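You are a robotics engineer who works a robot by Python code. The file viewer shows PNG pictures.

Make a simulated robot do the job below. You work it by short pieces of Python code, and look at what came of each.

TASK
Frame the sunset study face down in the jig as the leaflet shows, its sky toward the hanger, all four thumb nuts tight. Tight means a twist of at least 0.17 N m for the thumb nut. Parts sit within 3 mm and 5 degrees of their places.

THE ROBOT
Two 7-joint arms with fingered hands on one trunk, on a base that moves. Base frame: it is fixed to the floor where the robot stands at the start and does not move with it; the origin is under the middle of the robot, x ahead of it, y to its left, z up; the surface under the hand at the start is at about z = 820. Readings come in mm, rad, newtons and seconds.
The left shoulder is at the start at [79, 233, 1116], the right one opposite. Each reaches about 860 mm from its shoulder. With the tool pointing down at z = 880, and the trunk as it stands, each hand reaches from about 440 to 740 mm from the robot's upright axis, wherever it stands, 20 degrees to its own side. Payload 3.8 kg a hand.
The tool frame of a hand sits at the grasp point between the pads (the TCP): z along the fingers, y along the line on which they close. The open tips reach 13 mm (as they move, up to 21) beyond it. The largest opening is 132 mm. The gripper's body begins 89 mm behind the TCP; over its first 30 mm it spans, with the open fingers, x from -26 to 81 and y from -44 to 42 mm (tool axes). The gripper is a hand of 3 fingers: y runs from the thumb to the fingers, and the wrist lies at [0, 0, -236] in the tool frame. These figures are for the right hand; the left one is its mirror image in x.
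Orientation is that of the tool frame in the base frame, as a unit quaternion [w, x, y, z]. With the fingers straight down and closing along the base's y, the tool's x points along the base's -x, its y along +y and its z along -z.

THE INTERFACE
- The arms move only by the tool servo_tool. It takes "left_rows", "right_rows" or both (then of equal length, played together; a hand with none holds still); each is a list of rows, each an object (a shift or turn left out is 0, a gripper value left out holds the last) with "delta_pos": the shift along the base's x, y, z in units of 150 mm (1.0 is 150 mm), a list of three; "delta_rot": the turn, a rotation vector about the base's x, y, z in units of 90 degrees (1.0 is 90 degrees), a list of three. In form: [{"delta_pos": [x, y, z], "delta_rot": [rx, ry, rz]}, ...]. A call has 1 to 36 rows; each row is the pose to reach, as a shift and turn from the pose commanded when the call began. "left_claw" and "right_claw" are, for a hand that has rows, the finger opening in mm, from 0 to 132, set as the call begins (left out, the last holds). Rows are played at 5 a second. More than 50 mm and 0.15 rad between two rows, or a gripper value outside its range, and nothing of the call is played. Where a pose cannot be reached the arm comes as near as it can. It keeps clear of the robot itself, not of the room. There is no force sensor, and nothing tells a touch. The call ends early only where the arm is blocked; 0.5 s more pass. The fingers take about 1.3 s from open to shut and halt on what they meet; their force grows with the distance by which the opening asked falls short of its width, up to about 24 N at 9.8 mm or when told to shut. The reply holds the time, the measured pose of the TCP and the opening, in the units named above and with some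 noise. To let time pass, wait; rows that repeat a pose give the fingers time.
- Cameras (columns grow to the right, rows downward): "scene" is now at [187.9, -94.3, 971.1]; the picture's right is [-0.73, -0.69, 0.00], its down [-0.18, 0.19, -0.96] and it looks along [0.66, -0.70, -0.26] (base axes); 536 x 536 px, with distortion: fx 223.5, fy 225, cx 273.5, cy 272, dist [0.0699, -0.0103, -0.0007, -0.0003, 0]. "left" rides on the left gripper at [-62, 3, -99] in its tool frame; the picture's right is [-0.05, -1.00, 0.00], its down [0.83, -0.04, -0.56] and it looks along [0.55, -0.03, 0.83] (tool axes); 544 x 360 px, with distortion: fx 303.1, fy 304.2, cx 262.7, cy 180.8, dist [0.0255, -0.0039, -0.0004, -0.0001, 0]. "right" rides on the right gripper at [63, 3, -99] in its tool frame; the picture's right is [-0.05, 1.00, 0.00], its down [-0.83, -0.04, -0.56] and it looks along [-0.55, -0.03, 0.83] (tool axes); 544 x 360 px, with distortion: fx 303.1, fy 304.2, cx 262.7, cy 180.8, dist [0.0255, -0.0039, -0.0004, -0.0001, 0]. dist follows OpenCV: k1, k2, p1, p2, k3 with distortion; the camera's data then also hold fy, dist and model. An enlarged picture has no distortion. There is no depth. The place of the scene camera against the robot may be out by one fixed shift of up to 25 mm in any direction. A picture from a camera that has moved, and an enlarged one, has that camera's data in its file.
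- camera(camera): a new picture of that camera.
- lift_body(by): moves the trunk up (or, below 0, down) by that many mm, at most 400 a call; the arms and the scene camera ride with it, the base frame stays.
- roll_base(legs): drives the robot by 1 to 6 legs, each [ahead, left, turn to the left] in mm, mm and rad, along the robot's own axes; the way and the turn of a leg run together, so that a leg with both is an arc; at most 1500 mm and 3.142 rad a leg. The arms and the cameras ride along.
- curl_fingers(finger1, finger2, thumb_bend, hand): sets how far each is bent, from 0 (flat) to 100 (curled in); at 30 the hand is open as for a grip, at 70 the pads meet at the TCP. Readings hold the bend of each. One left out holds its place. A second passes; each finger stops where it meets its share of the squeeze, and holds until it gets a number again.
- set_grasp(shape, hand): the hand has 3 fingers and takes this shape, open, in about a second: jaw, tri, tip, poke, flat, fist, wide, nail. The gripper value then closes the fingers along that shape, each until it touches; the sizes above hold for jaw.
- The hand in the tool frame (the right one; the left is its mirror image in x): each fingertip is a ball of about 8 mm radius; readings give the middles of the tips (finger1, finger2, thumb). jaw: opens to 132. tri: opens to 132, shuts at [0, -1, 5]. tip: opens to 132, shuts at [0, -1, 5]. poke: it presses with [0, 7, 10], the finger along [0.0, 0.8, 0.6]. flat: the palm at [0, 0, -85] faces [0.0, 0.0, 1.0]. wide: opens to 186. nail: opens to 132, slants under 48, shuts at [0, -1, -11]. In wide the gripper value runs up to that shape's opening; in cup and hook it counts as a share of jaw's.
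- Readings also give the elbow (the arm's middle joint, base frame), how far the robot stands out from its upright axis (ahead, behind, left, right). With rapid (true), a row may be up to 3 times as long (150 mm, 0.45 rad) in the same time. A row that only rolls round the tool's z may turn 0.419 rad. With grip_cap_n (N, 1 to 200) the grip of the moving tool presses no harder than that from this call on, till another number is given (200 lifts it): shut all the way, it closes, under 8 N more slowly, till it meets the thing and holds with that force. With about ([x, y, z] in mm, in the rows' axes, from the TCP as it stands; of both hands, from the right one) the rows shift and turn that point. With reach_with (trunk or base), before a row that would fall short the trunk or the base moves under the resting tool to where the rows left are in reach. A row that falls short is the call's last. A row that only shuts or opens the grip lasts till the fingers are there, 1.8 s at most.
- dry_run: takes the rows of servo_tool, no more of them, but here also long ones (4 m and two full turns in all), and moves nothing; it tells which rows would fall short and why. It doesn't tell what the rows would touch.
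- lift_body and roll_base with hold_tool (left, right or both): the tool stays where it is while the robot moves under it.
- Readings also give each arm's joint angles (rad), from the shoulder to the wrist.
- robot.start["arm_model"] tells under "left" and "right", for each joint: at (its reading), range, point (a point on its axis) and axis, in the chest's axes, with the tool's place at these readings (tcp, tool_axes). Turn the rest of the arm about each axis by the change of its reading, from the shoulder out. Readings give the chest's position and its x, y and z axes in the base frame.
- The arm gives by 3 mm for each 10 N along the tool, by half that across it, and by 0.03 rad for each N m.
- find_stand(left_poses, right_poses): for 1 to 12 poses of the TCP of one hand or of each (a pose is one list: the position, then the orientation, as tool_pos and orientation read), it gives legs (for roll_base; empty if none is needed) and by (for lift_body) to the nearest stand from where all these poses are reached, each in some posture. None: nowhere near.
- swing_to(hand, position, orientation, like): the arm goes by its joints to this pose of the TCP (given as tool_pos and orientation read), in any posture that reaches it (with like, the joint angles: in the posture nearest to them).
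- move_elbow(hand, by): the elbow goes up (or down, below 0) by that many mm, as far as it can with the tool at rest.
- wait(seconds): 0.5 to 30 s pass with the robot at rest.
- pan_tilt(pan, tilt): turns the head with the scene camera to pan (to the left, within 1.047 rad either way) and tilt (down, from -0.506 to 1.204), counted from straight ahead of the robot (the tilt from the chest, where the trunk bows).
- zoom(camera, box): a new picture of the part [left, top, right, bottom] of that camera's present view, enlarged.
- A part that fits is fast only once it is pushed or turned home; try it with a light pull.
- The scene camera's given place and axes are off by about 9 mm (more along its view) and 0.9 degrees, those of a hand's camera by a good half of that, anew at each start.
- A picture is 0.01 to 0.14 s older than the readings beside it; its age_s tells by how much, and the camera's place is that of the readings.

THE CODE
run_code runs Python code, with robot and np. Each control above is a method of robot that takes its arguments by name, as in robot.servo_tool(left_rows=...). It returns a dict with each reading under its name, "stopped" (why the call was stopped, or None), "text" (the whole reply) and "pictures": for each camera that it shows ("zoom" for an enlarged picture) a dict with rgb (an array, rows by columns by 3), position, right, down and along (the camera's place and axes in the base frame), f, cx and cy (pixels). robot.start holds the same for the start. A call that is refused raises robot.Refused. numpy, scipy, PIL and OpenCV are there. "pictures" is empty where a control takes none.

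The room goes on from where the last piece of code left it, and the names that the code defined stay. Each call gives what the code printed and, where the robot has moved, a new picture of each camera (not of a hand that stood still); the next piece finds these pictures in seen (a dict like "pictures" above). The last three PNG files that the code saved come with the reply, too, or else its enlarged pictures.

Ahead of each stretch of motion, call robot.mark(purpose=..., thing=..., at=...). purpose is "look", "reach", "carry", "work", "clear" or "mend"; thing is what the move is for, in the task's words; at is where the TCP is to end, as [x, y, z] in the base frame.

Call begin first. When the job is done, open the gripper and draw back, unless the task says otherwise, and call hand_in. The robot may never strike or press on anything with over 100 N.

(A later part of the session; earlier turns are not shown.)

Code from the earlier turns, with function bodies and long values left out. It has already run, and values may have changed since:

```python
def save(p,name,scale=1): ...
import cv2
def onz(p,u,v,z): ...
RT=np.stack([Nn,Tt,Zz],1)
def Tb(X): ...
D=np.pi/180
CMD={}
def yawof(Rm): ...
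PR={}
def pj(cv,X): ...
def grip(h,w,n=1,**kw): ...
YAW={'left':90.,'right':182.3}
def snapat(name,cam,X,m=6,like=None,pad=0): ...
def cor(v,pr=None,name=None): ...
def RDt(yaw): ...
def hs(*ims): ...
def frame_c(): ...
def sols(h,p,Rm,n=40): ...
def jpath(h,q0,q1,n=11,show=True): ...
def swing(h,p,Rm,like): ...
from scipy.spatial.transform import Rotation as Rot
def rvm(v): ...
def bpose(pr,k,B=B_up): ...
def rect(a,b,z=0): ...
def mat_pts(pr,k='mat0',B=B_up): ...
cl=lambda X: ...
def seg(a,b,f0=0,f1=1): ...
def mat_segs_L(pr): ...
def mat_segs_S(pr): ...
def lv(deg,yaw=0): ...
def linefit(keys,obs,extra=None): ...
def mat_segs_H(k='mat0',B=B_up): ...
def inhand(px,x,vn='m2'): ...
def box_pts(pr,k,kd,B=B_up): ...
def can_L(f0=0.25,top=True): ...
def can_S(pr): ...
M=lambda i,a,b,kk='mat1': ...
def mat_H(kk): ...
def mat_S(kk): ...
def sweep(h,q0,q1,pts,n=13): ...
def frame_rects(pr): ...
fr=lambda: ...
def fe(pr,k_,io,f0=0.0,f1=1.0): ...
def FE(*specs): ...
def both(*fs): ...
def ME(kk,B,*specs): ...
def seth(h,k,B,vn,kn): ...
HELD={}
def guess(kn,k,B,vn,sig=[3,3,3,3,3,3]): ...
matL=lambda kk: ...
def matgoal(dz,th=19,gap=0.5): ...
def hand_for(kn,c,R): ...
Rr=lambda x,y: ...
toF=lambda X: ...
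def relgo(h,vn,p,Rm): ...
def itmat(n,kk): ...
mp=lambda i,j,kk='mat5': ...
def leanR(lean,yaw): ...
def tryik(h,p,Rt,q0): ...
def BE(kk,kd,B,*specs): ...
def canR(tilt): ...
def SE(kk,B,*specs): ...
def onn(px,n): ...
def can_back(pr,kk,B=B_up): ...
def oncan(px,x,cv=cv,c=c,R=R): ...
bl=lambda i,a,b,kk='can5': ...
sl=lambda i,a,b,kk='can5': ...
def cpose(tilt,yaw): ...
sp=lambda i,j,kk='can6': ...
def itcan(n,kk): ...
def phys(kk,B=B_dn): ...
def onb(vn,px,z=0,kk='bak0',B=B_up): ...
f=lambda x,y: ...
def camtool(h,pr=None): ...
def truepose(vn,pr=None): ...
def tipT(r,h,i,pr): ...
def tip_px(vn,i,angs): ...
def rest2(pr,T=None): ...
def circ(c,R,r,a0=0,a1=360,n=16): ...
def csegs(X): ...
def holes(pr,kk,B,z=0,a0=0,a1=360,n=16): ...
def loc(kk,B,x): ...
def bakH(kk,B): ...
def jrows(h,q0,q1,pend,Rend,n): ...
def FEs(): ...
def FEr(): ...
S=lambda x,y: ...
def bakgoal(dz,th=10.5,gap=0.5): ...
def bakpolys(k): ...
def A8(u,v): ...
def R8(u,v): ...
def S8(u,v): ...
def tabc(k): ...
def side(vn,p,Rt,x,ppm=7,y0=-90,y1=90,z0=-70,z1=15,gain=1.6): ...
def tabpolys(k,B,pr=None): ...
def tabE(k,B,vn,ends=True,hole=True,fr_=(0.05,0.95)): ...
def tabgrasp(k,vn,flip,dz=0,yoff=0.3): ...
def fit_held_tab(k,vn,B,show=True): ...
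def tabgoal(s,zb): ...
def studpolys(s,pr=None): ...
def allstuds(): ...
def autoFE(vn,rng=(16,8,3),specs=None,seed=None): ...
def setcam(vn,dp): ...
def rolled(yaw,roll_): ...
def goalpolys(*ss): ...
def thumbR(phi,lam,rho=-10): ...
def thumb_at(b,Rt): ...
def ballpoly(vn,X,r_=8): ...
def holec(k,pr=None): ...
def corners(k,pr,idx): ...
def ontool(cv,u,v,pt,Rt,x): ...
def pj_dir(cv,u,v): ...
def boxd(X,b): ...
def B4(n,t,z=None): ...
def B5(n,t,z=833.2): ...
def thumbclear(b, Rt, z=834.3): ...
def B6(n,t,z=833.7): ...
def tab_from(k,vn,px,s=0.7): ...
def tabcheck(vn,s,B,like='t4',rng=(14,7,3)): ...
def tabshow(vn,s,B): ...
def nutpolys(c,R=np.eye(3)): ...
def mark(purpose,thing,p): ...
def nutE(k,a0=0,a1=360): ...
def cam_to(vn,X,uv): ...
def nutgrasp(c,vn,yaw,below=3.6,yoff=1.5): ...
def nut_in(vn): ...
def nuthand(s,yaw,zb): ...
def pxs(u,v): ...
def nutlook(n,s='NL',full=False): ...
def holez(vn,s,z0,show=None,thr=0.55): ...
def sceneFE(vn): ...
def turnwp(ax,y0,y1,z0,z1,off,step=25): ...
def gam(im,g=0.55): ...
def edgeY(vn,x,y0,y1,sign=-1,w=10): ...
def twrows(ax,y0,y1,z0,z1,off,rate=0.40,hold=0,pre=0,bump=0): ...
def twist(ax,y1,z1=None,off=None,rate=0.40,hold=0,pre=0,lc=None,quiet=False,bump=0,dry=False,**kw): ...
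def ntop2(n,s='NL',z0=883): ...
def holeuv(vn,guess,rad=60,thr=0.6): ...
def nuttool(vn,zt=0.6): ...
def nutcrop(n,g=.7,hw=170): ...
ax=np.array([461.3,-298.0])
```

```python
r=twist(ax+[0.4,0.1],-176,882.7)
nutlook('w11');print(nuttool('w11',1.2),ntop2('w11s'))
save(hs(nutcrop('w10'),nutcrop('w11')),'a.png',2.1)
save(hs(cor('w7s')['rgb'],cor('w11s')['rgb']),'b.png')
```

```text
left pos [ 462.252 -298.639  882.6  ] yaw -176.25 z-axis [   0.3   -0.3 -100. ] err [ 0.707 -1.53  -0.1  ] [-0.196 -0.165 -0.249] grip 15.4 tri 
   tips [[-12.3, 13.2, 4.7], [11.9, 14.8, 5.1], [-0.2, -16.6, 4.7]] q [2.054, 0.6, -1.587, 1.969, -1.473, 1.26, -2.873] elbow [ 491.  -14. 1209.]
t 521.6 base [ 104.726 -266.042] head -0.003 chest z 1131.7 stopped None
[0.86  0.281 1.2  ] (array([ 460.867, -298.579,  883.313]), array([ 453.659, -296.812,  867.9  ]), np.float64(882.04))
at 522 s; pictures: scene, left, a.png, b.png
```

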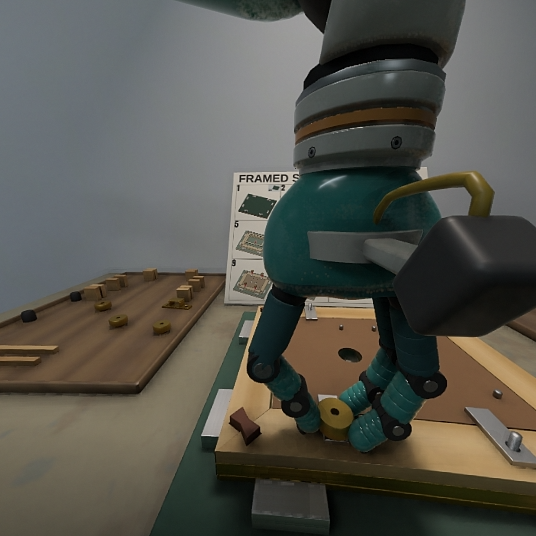

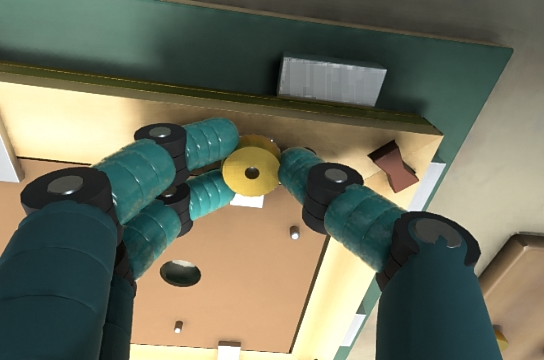

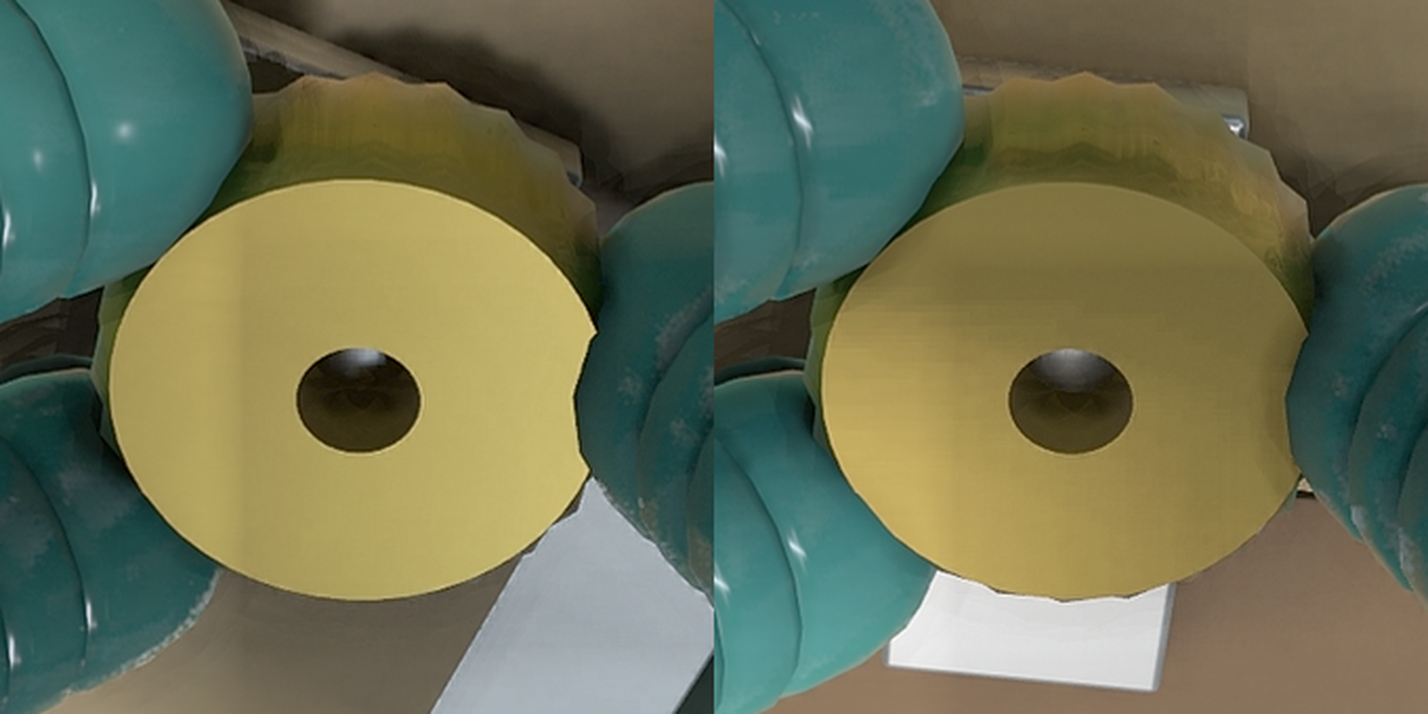

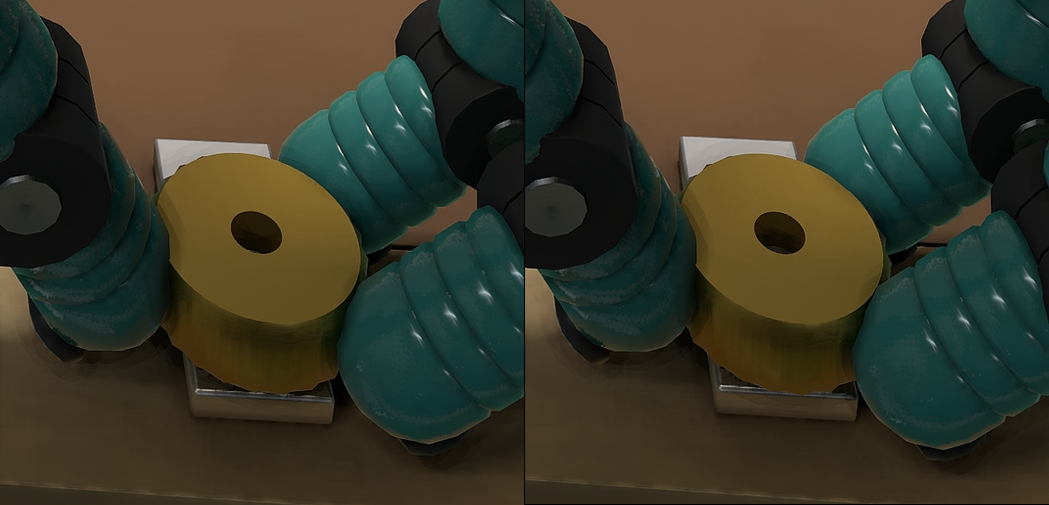

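```python
ax=np.array([461.3,-298.2])
r=twist(ax,158,882.7,pre=1,lc=28,bump=2)
nutlook('w12');print(nuttool('w12',1.4),ntop2('w12s'))
r=twist(ax+[0.4,0.3],-10,882.6,pre=1,lc=0,grip_cap_n=15)
nutlook('w13');print(nuttool('w13',1.4),ntop2('w13s'))
save(hs(nutcrop('w12'),nutcrop('w13')),'a.png',2.1)
save(hs(cor('w3s')['rgb'],cor('w8s')['rgb'],cor('w12s')['rgb'])[100:450],'b.png',0.95)
```

```text
left pos [ 460.323 -297.939  884.1  ] yaw 158.06 z-axis [  -0.4   -0.  -100. ] err [-1.184 -0.518  1.4  ] [-0.002  0.229  0.062] grip 27.1 tri 
   tips [[-12.0, 22.4, 5.8], [12.1, 21.8, 6.6], [0.1, -22.8, 3.7]] q [2.393, 0.527, -1.953, 1.957, -1.208, 0.89, 2.855] elbow [ 457.  -59. 1298.]
t 526.1 base [ 104.818 -266.002] head -0.003 chest z 1132.1 stopped None
[ 0.353 -0.414  1.4  ] (array([ 460.848, -298.653,  882.718]), array([ 453.192, -296.736,  867.9  ]), np.float64(881.95))
left pos [ 459.901 -298.989  883.1  ] yaw -9.68 z-axis [   0.2    0.4 -100. ] err [-1.759 -0.283  0.5  ] [ 0.241 -0.088  0.318] grip 16.2 tri 
   tips [[-12.5, 16.3, 5.8], [12.6, 11.6, 4.1], [0.7, -16.3, 3.2]] q [2.168, 0.579, -1.714, 1.958, -1.395, 1.136, 0.014] elbow [ 481.  -27. 1240.]
t 529.1 base [ 104.726 -266.042] head -0.003 chest z 1133.8 stopped None
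[-1.82  0.6   1.4 ] (array([ 460.942, -298.297,  884.012]), array([ 454.473, -296.969,  867.9  ]), np.float64(881.83))
at 529 s; pictures: scene, left, a.png, b.png
```

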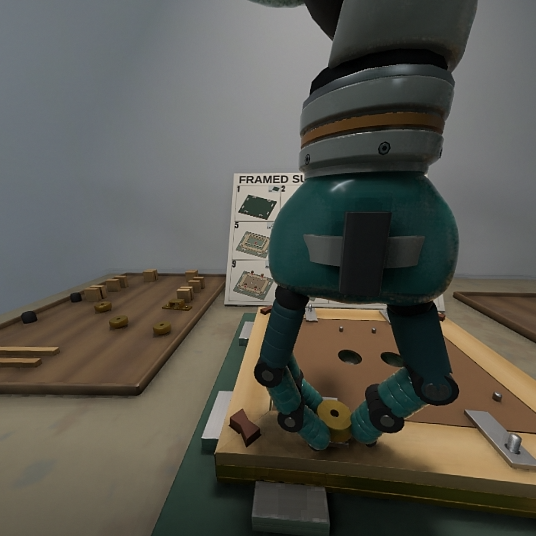

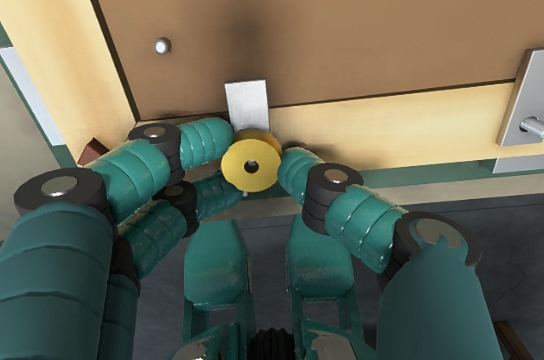

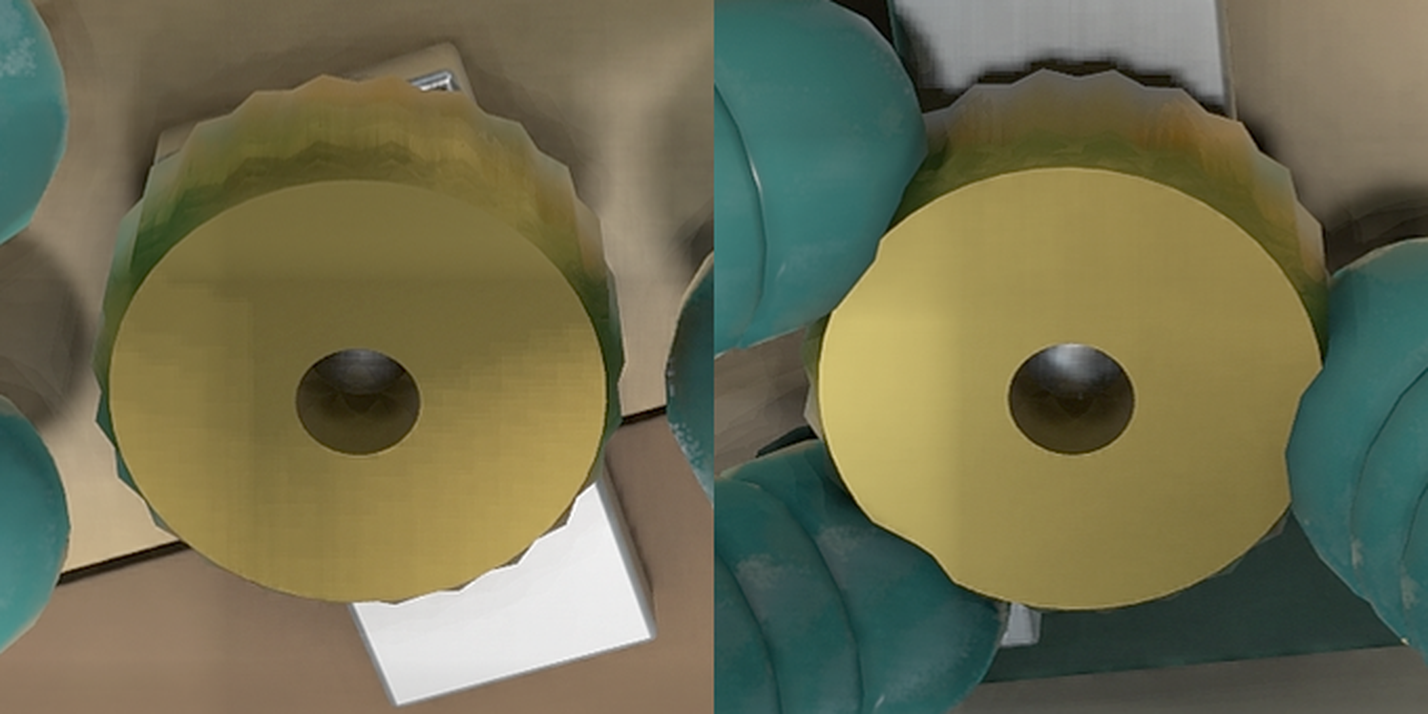

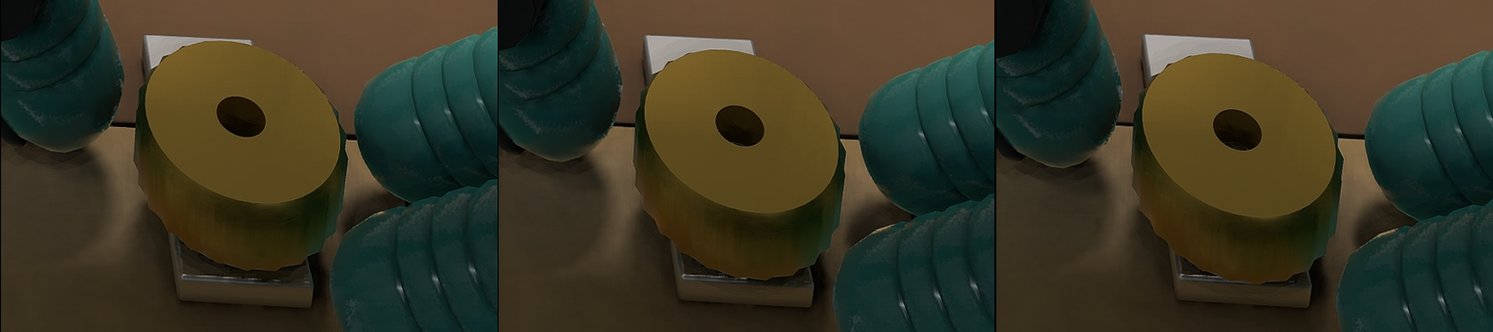

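```python
save(hs(gam(cor('w6')['rgb'],.7)),'a.png',0.68);save(hs(gam(cor('w13')['rgb'],.7)),'b.png',0.68)
```

```text
at 529 s; pictures: a.png, b.png
```

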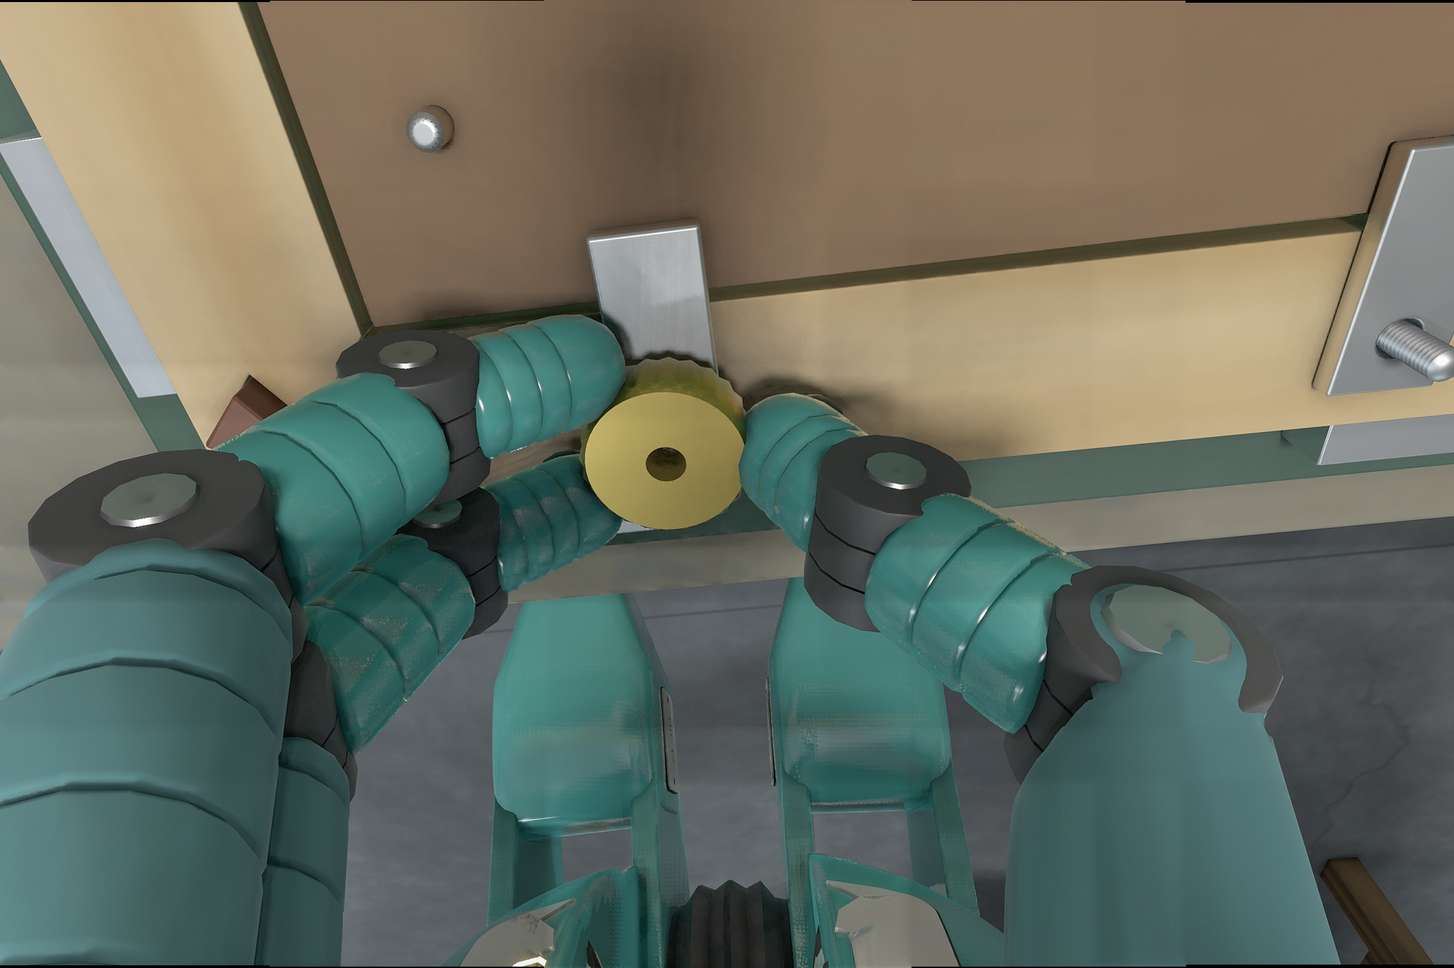

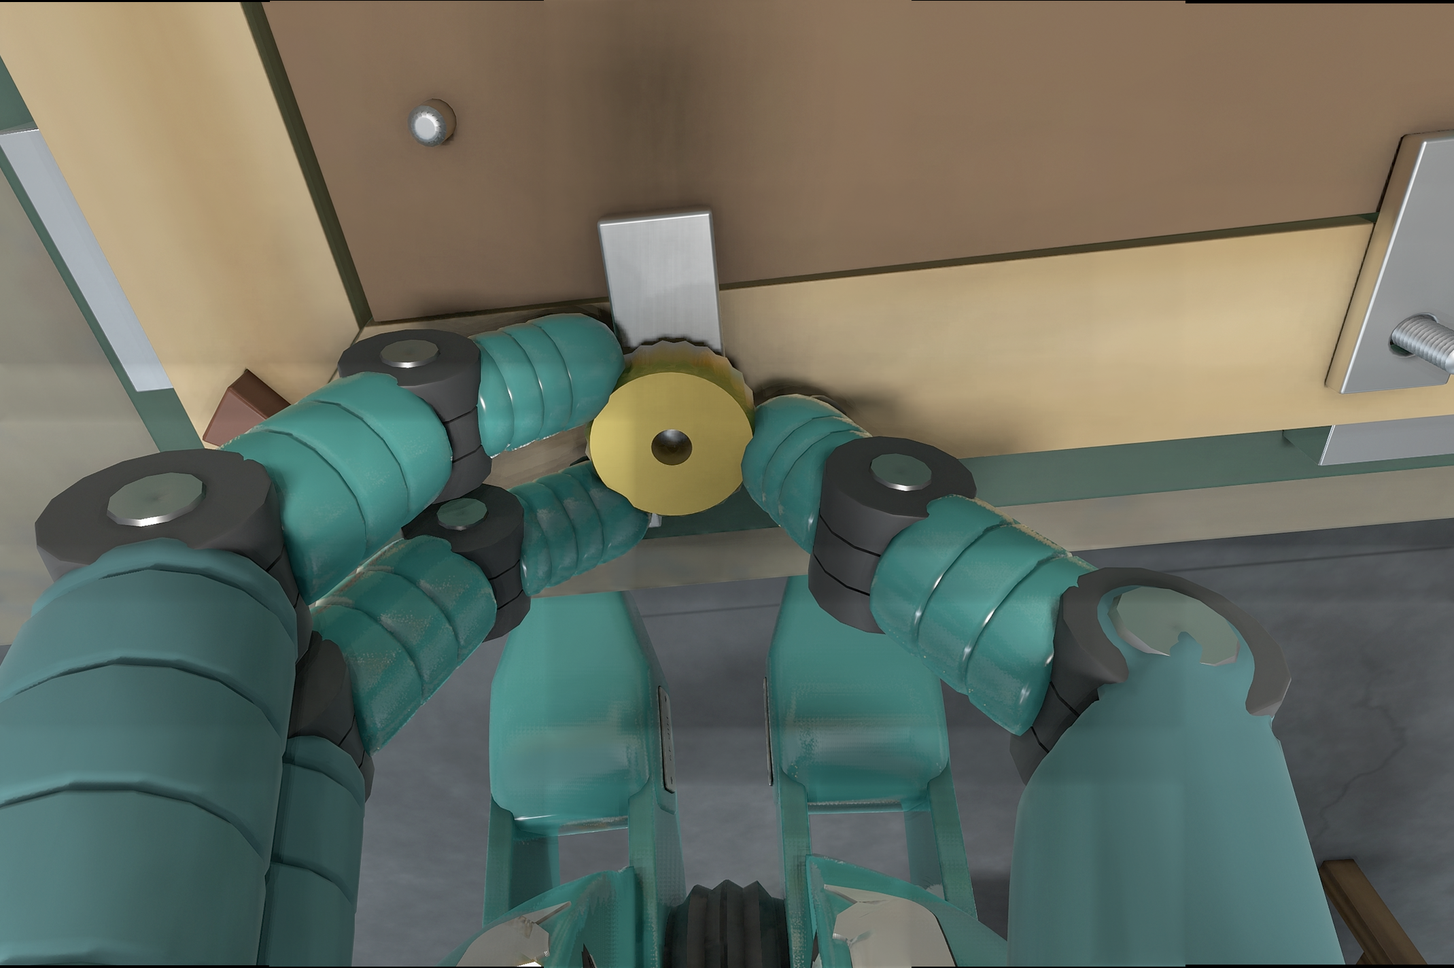

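```python
from scipy.ndimage import map_coordinates
def linefit(vn,a,b,rng=7,n=25,sc=1.0):
    """sub-pixel straight edge near the pixel segment a-b; returns the fitted end points"""
    im=cv2.GaussianBlur(cor(vn)['rgb'].astype(np.float32),(0,0),1.0);a=np.array(a,float)/sc;b=np.array(b,float)/sc
    d=(b-a)/np.linalg.norm(b-a);nr=np.array([-d[1],d[0]]);s=np.linspace(0,1,n);o=np.arange(-rng,rng+.01,.25)
    P=a+s[:,None,None]*(b-a)+o[None,:,None]*nr
    G=np.stack([map_coordinates(im[...,k],[P[...,1],P[...,0]],order=1) for k in range(3)],-1)
    g=np.linalg.norm(G[:,4:]-G[:,:-4],axis=-1);oo=o[2:-2];best=None
    for o0 in oo:
        for o1 in oo:
            idx=np.clip(np.round((o0+(o1-o0)*s-oo[0])*4).astype(int),0,len(oo)-1);v=g[np.arange(n),idx].sum()
            if best is None or v>best[0]: best=(v,o0,o1)
    e=best[1]+(best[2]-best[1])*s;w=g**2*np.exp(-0.5*((oo[None]-e[:,None])/1.2)**2);e=(w*oo).sum(1)/w.sum(1)
    k=np.polyfit(s,e,1);return a+k[1]*nr,b+(k[0]+k[1])*nr
def ldir(vn,a,b,z,**kw):
    A,B=linefit(vn,a,b,**kw);cv=cor(vn);X,Y=onz(cv,*A,z),onz(cv,*B,z);return np.degrees(np.arctan2(*(Y-X)[1::-1])),X,Y,A,B
L={'w6':dict(tabL=((590,243),(601,310),867.9),tabR=((699,230),(714,350),867.9),tabF=((595,238),(692,227),867.9),rail=((730,300),(1340,232),863.9),jig=((985,505),(1440,468),828),table=((1100,548),(1445,518),820.5)),
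   'w13':dict(tabL=((601,228),(611,315),867.9),tabR=((711,216),(721,335),867.9),tabF=((606,223),(704,212),867.9),rail=((735,288),(1360,224),863.9),jig=((985,504),(1440,469),828),table=((1100,548),(1445,520),820.5))}
for vn in L:
    print(vn,'cam yaw',yawof(RT@truepose(vn)[1]) if False else '',truepose(vn)[0])
    for k,(a,b,z) in L[vn].items():
        r_=ldir(vn,a,b,z,sc=0.68,rng=5);print('  ',k,round(r_[0],2),r_[1],r_[2],'img ang',np.degrees(np.arctan2(*(r_[4]-r_[3])[::-1])).round(3))
```

```text
w6 cam yaw  [ 458.837 -297.898  883.841]
   tabL 179.68 [ 486.602 -289.245  867.9  ] [ 476.695 -289.189  867.9  ] img ang 78.856
   tabR 179.71 [ 486.497 -304.514  867.9  ] [ 468.275 -304.423  867.9  ] img ang 82.978
   tabF -90.22 [ 486.966 -290.251  867.9  ] [ 486.913 -303.909  867.9  ] img ang -7.006
   rail -90.7 [ 474.336 -307.993  863.9  ] [ 473.252 -396.685  863.9  ] img ang -6.225
   jig -90.61 [ 402.949 -360.864  828.   ] [ 401.873 -461.175  828.   ] img ang -5.368
   table -90.39 [ 380.961 -392.792  820.5  ] [ 380.397 -475.272  820.5  ] img ang -5.331
w13 cam yaw  [ 458.174 -297.152  882.843]
   tabL 178.21 [ 488.039 -290.418  867.9  ] [ 475.408 -290.023  867.9  ] img ang 81.204
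   tabR 178.77 [ 487.89  -305.453  867.9  ] [ 470.402 -305.079  867.9  ] img ang 84.817
   tabF -91.16 [ 488.561 -291.347  867.9  ] [ 488.286 -304.86   867.9  ] img ang -5.663
   rail -90.66 [ 475.724 -308.027  863.9  ] [ 474.693 -397.269  863.9  ] img ang -5.866
   jig -90.47 [ 403.806 -359.949  828.   ] [ 402.998 -459.397  828.   ] img ang -5.08
   table -90.26 [ 381.983 -391.771  820.5  ] [ 381.608 -473.586  820.5  ] img ang -5.028
at 529 s; pictures: none, as the robot has not moved
```

```python
from scipy.optimize import least_squares
def track(v0,v1,uv,hw=28,rng=22):
    def prep(v):
        g=np.log(cor(v)['rgb'].astype(np.float32).mean(2)+8);g=cv2.GaussianBlur(g,(0,0),1.0);return g-cv2.GaussianBlur(g,(0,0),6)
    for v in (v0,v1):
        if v not in PREP: PREP[v]=prep(v)
    a,b=PREP[v0],PREP[v1];x,y=int(uv[0]),int(uv[1])
    T=a[y-hw:y+hw,x-hw:x+hw];S=b[y-hw-rng:y+hw+rng,x-hw-rng:x+hw+rng]
    if T.shape!=(2*hw,2*hw) or S.shape!=(2*hw+2*rng,)*2: return None
    m=cv2.matchTemplate(S,T,cv2.TM_CCOEFF_NORMED);j,i=np.unravel_index(m.argmax(),m.shape)
    if min(i,j)==0 or max(i,j)==2*rng: return None
    dx=0.5*(m[j,i-1]-m[j,i+1])/(m[j,i-1]-2*m[j,i]+m[j,i+1]);dy=0.5*(m[j-1,i]-m[j+1,i])/(m[j-1,i]-2*m[j,i]+m[j+1,i])
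    return np.array([x,y],float),np.array([x+i-rng+dx,y+j-rng+dy]),m.max()
PREP={}
def relpose(v0,v1,pts,sc=1.0,show=True,**kw):
    """motion of the tool between two hand views, from tracked fixed points (u,v,z); rotation in degrees and shift of the TCP, table axes"""
    cv=cor(v0);pt,Rt=truepose(v0);X=[];U=[]
    for u,v,z in pts:
        t=track(v0,v1,(u/sc,v/sc),**kw)
        if t is None or t[2]<0.7: continue
        X.append(onz(cv,*t[0],z));U.append(t[1])
    X=np.array(X);U=np.array(U)
    def res(p):
        Rm=Rot.from_rotvec(p[:3]*D).as_matrix();return (pj(cv,(X-pt-p[3:])@Rm+pt)-U).ravel()
    s=least_squares(res,np.zeros(6),loss='soft_l1',f_scale=0.5);J=s.jac;sd=np.sqrt(np.diag(np.linalg.inv(J.T@J))*max(0.04,np.mean(s.fun**2)))
    if show: print(len(X),'pts rot',s.x[:3].round(3),'+-',sd[:3].round(3),'shift',s.x[3:].round(2),'rms',np.sqrt(np.mean(s.fun**2)).round(2))
    return s.x
pts=[(1380,735,0),(1390,700,0),(1330,865,100),(1355,858,100),(665,690,250),(770,682,250),(672,790,250),(772,785,250),(497,810,250),(630,825,250),(812,802,250),(935,800,250),(1318,463,846),(1283,433,828),(140,397,846),(1250,560,0),(1100,572,0)]
relpose('w6','w13',pts,sc=0.68)
```

```text
16 pts rot [0.052 0.025 0.287] +- [0.083 0.051 0.064] shift [-0.7   0.33 -0.08] rms 2.48
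at 529 s; pictures: none, as the robot has not moved
```

```python
axn=Tb(CMD['left'][0])[:2]+(RDt(YAW['left'])@HELD['nut'][0])[:2]
r=twist(axn,-45,882.6,pre=1,rate=0.16,lc=0,grip_cap_n=200)
nutlook('w14');print(nuttool('w14',1.4),ntop2('w14s'))
save(hs(nutcrop('w13'),nutcrop('w14')),'a.png',2.1)
save(hs(gam(cor('w13s')['rgb'],.7),gam(cor('w14s')['rgb'],.7)),'b.png',1.35)
```

```text
left pos [ 459.982 -297.65   882.9  ] yaw -44.32 z-axis [  -0.1    0.4 -100. ] err [-1.223  0.887  0.3  ] [0.247 0.069 0.678] grip 15.5 tri 
   tips [[-12.5, 16.3, 5.8], [12.5, 10.9, 4.7], [0.0, -15.7, 2.2]] q [2.145, 0.588, -1.682, 1.963, -1.41, 1.166, -0.585] elbow [ 485.  -22. 1232.]
t 530.7 base [ 104.818 -266.002] head -0.003 chest z 1134.2 stopped None
[-2.268  1.018  1.4  ] (array([ 460.851, -298.641,  884.64 ]), array([ 454.637, -296.988,  867.9  ]), np.float64(882.32))
at 531 s; pictures: scene, left, a.png, b.png
```

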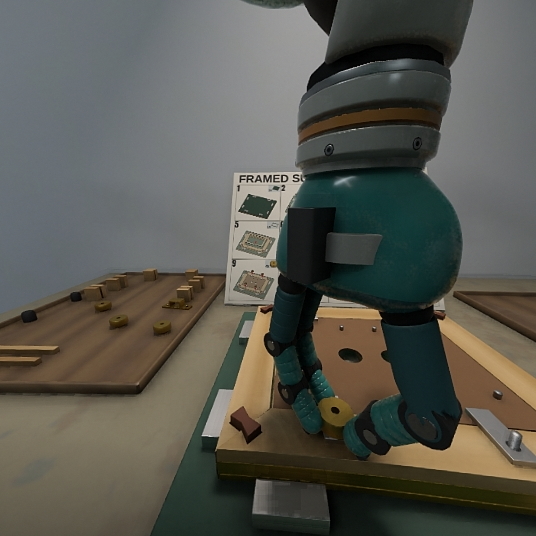

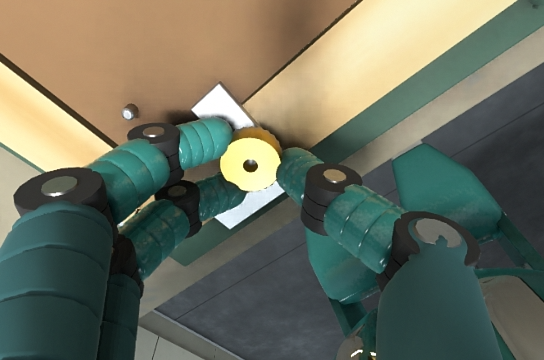

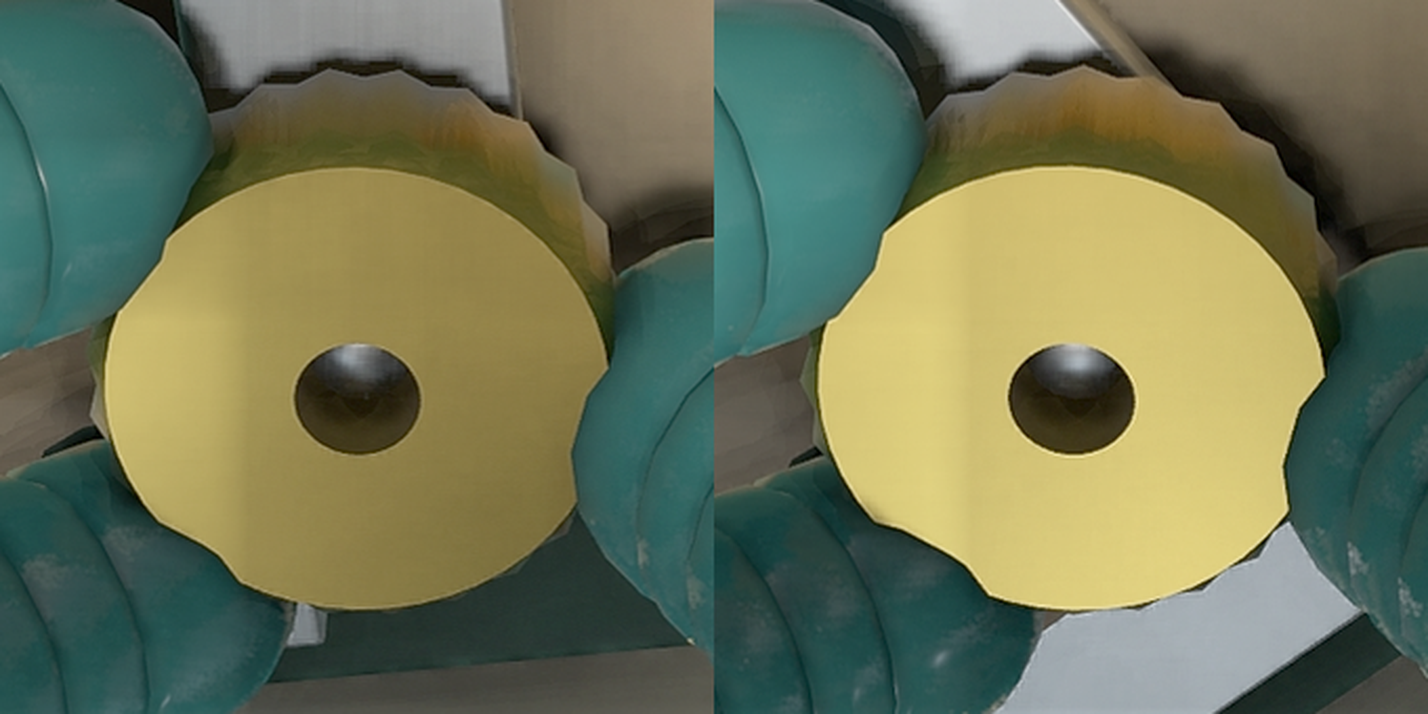

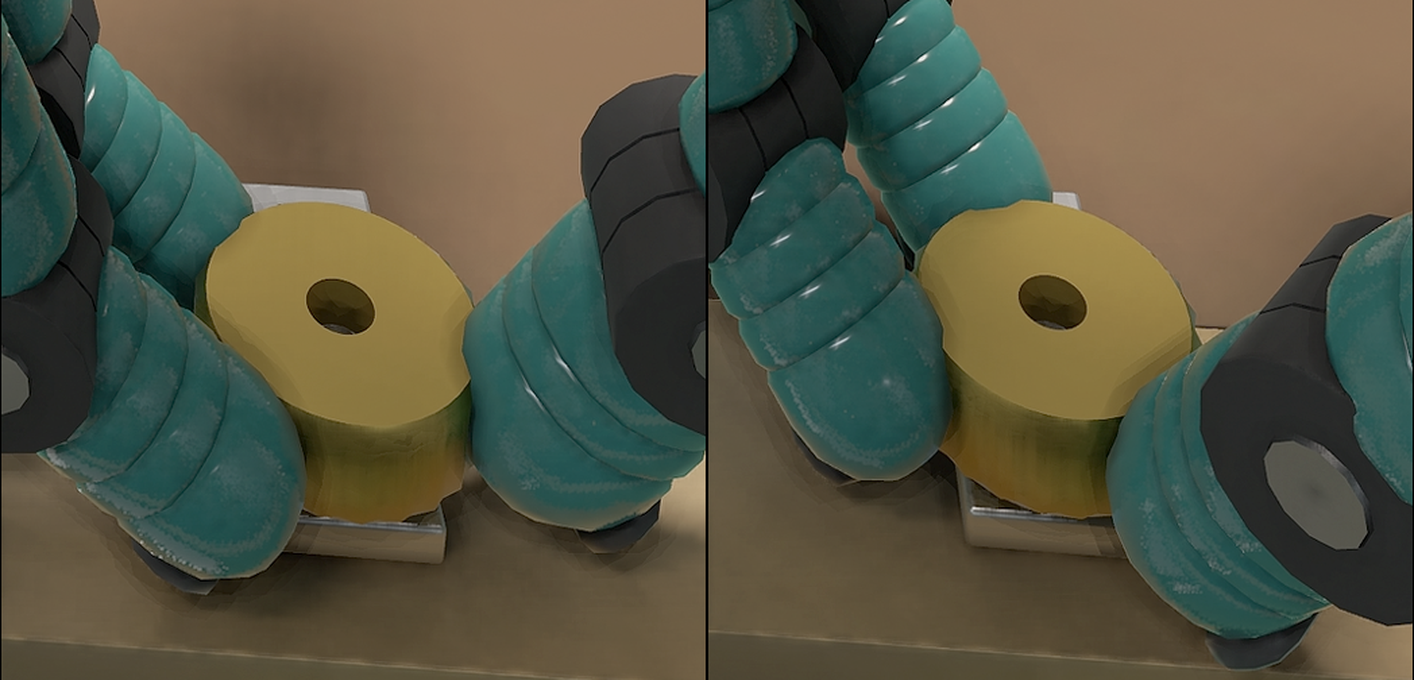

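```python
mark('clear','thumb nut',Tb(CMD['left'][0]))
r=grip('left',32)
nutlook('w15');print(nuttool('w15',1.4),ntop2('w15s'))
save(gam(cor('w14')['rgb'],.7),'a.png',0.68);save(gam(cor('w15')['rgb'],.7),'b.png',0.68)
save(hs(gam(cor('w14s')['rgb'],.7),gam(cor('w15s')['rgb'],.7)),'c.png',1.35)
```

```text
left pos [ 460.899 -298.78   883.7  ] yaw -44.99 z-axis [  -0.2    0.2 -100. ] err [-0.306 -0.244  1.1  ] [0.134 0.091 0.011] grip 33.4 tri 
   tips [[-11.9, 24.4, 6.8], [11.5, 24.2, 4.7], [-0.5, -25.6, 4.6]] q [2.145, 0.588, -1.681, 1.958, -1.41, 1.168, -0.599] elbow [ 485.  -22. 1232.]
t 532.0 base [ 104.818 -266.002] head -0.003 chest z 1134.2 stopped None
[-0.297 -0.436  1.4  ] (array([ 460.701, -299.196,  882.283]), array([ 452.822, -296.674,  867.9  ]), np.float64(881.93))
at 532 s; pictures: scene, left, a.png, b.png, c.png
```

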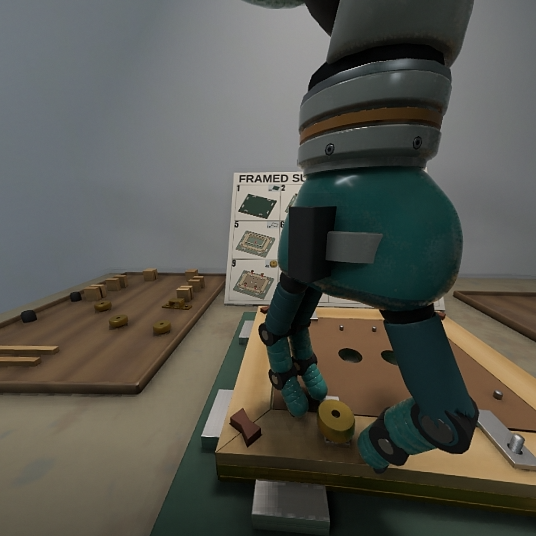

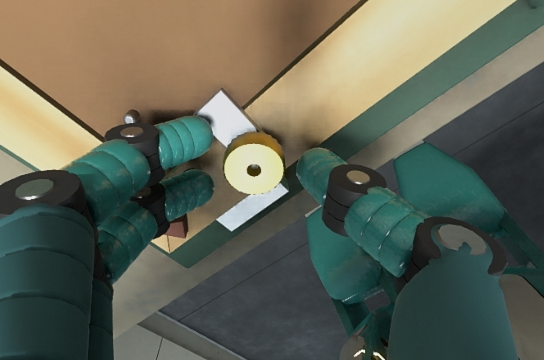

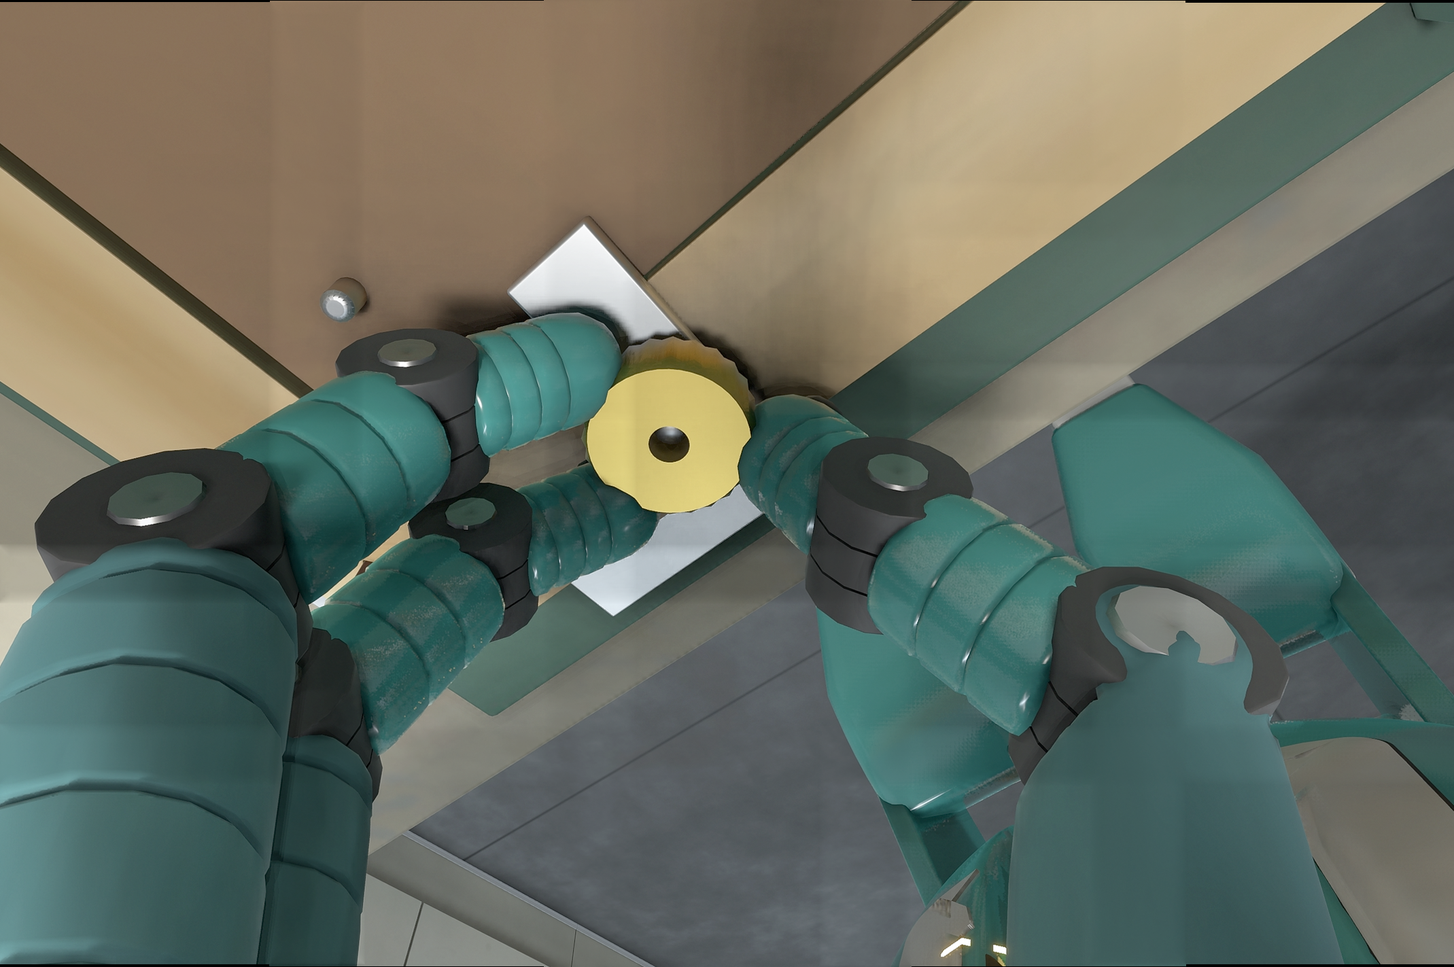

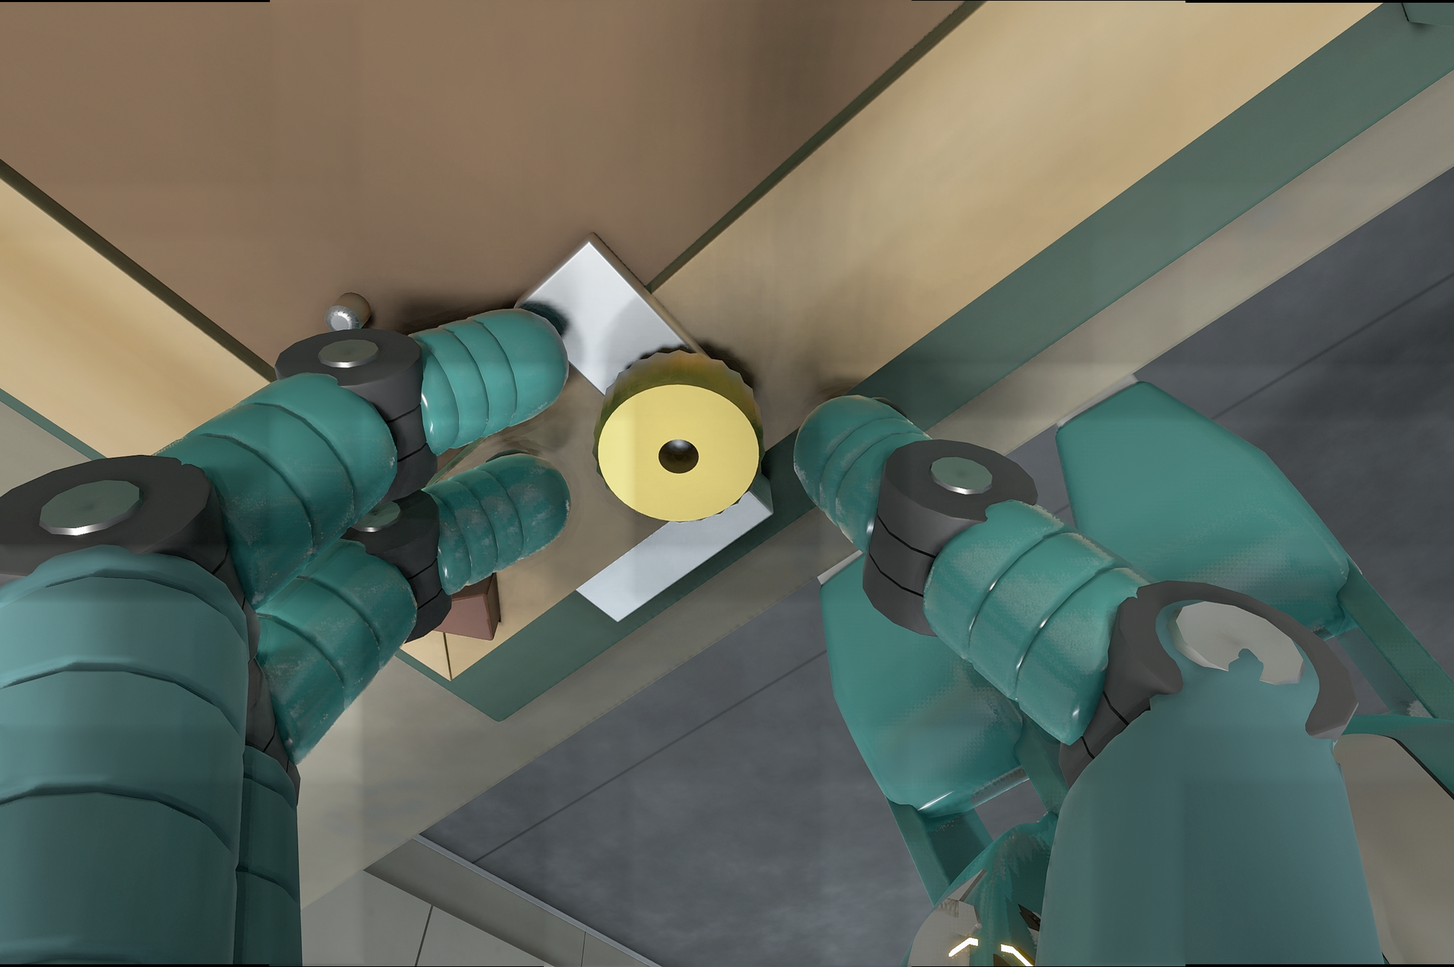

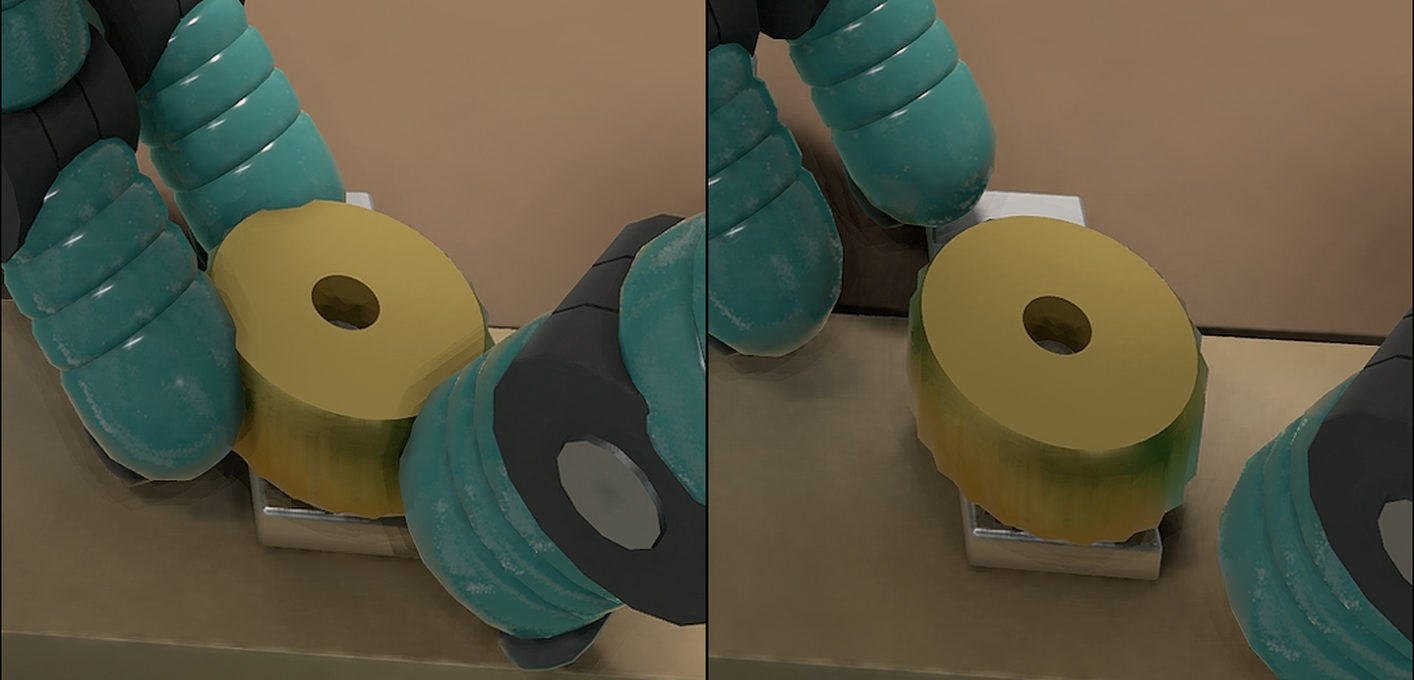

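```python
pts=[(412,832,0),(467,860,0),(423,903,-50),(575,932,0),(372,870,0),(495,714,828),(613,615,846),(1135,383,250),(1055,427,250),(1338,590,250),(912,808,250),(1415,20,828),(700,880,0),(760,800,0),(1300,350,0),(1405,715,250)]
x=relpose('w14','w15',pts,sc=0.68);print('twist N m',abs(x[2])*D/0.03)
L={'w15':dict(tabR=((595,246),(680,342),867.9),tabF=((535,293),(585,246),867.9),rail=((670,279),(960,24),863.9),out=((880,369),(1370,14),863.9),jig=((940,422),(1440,81),828))}
for vn in L:
    for k,(a,b,z) in L[vn].items():
        r_=ldir(vn,a,b,z,sc=0.68,rng=5);print('  ',k,round(r_[0],2),r_[1],r_[2])
```

```text
14 pts rot [-0.071 -0.031 -0.664] +- [0.061 0.058 0.06 ] shift [ 2.03 -2.    1.41] rms 2.03
twist N m 0.3861725417604061
   tabR 178.54 [ 487.136 -304.848  867.9  ] [ 468.674 -304.379  867.9  ]
   tabF -91.4 [ 488.375 -293.775  867.9  ] [ 488.125 -304.033  867.9  ]
   rail -90.71 [ 475.878 -308.467  863.9  ] [ 475.262 -357.954  863.9  ]
   out -90.73 [ 443.031 -322.909  863.9  ] [ 442.088 -396.484  863.9  ]
   jig -90.32 [ 405.419 -319.949  828.   ] [ 404.863 -419.217  828.   ]
at 532 s; pictures: none, as the robot has not moved
```

```python
snapat('lf3','scene',[np.r_[730,-130,820],np.r_[800,-540,1100]],m=3,pad=12);PR['v_lf3']=PR['v_u4s'].copy()
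print(cor('lf3')['rgb'].shape);save(cor('lf3'),'a.png',1.3)
```

```text
(543, 748, 3)
at 532 s; pictures: a.png
```

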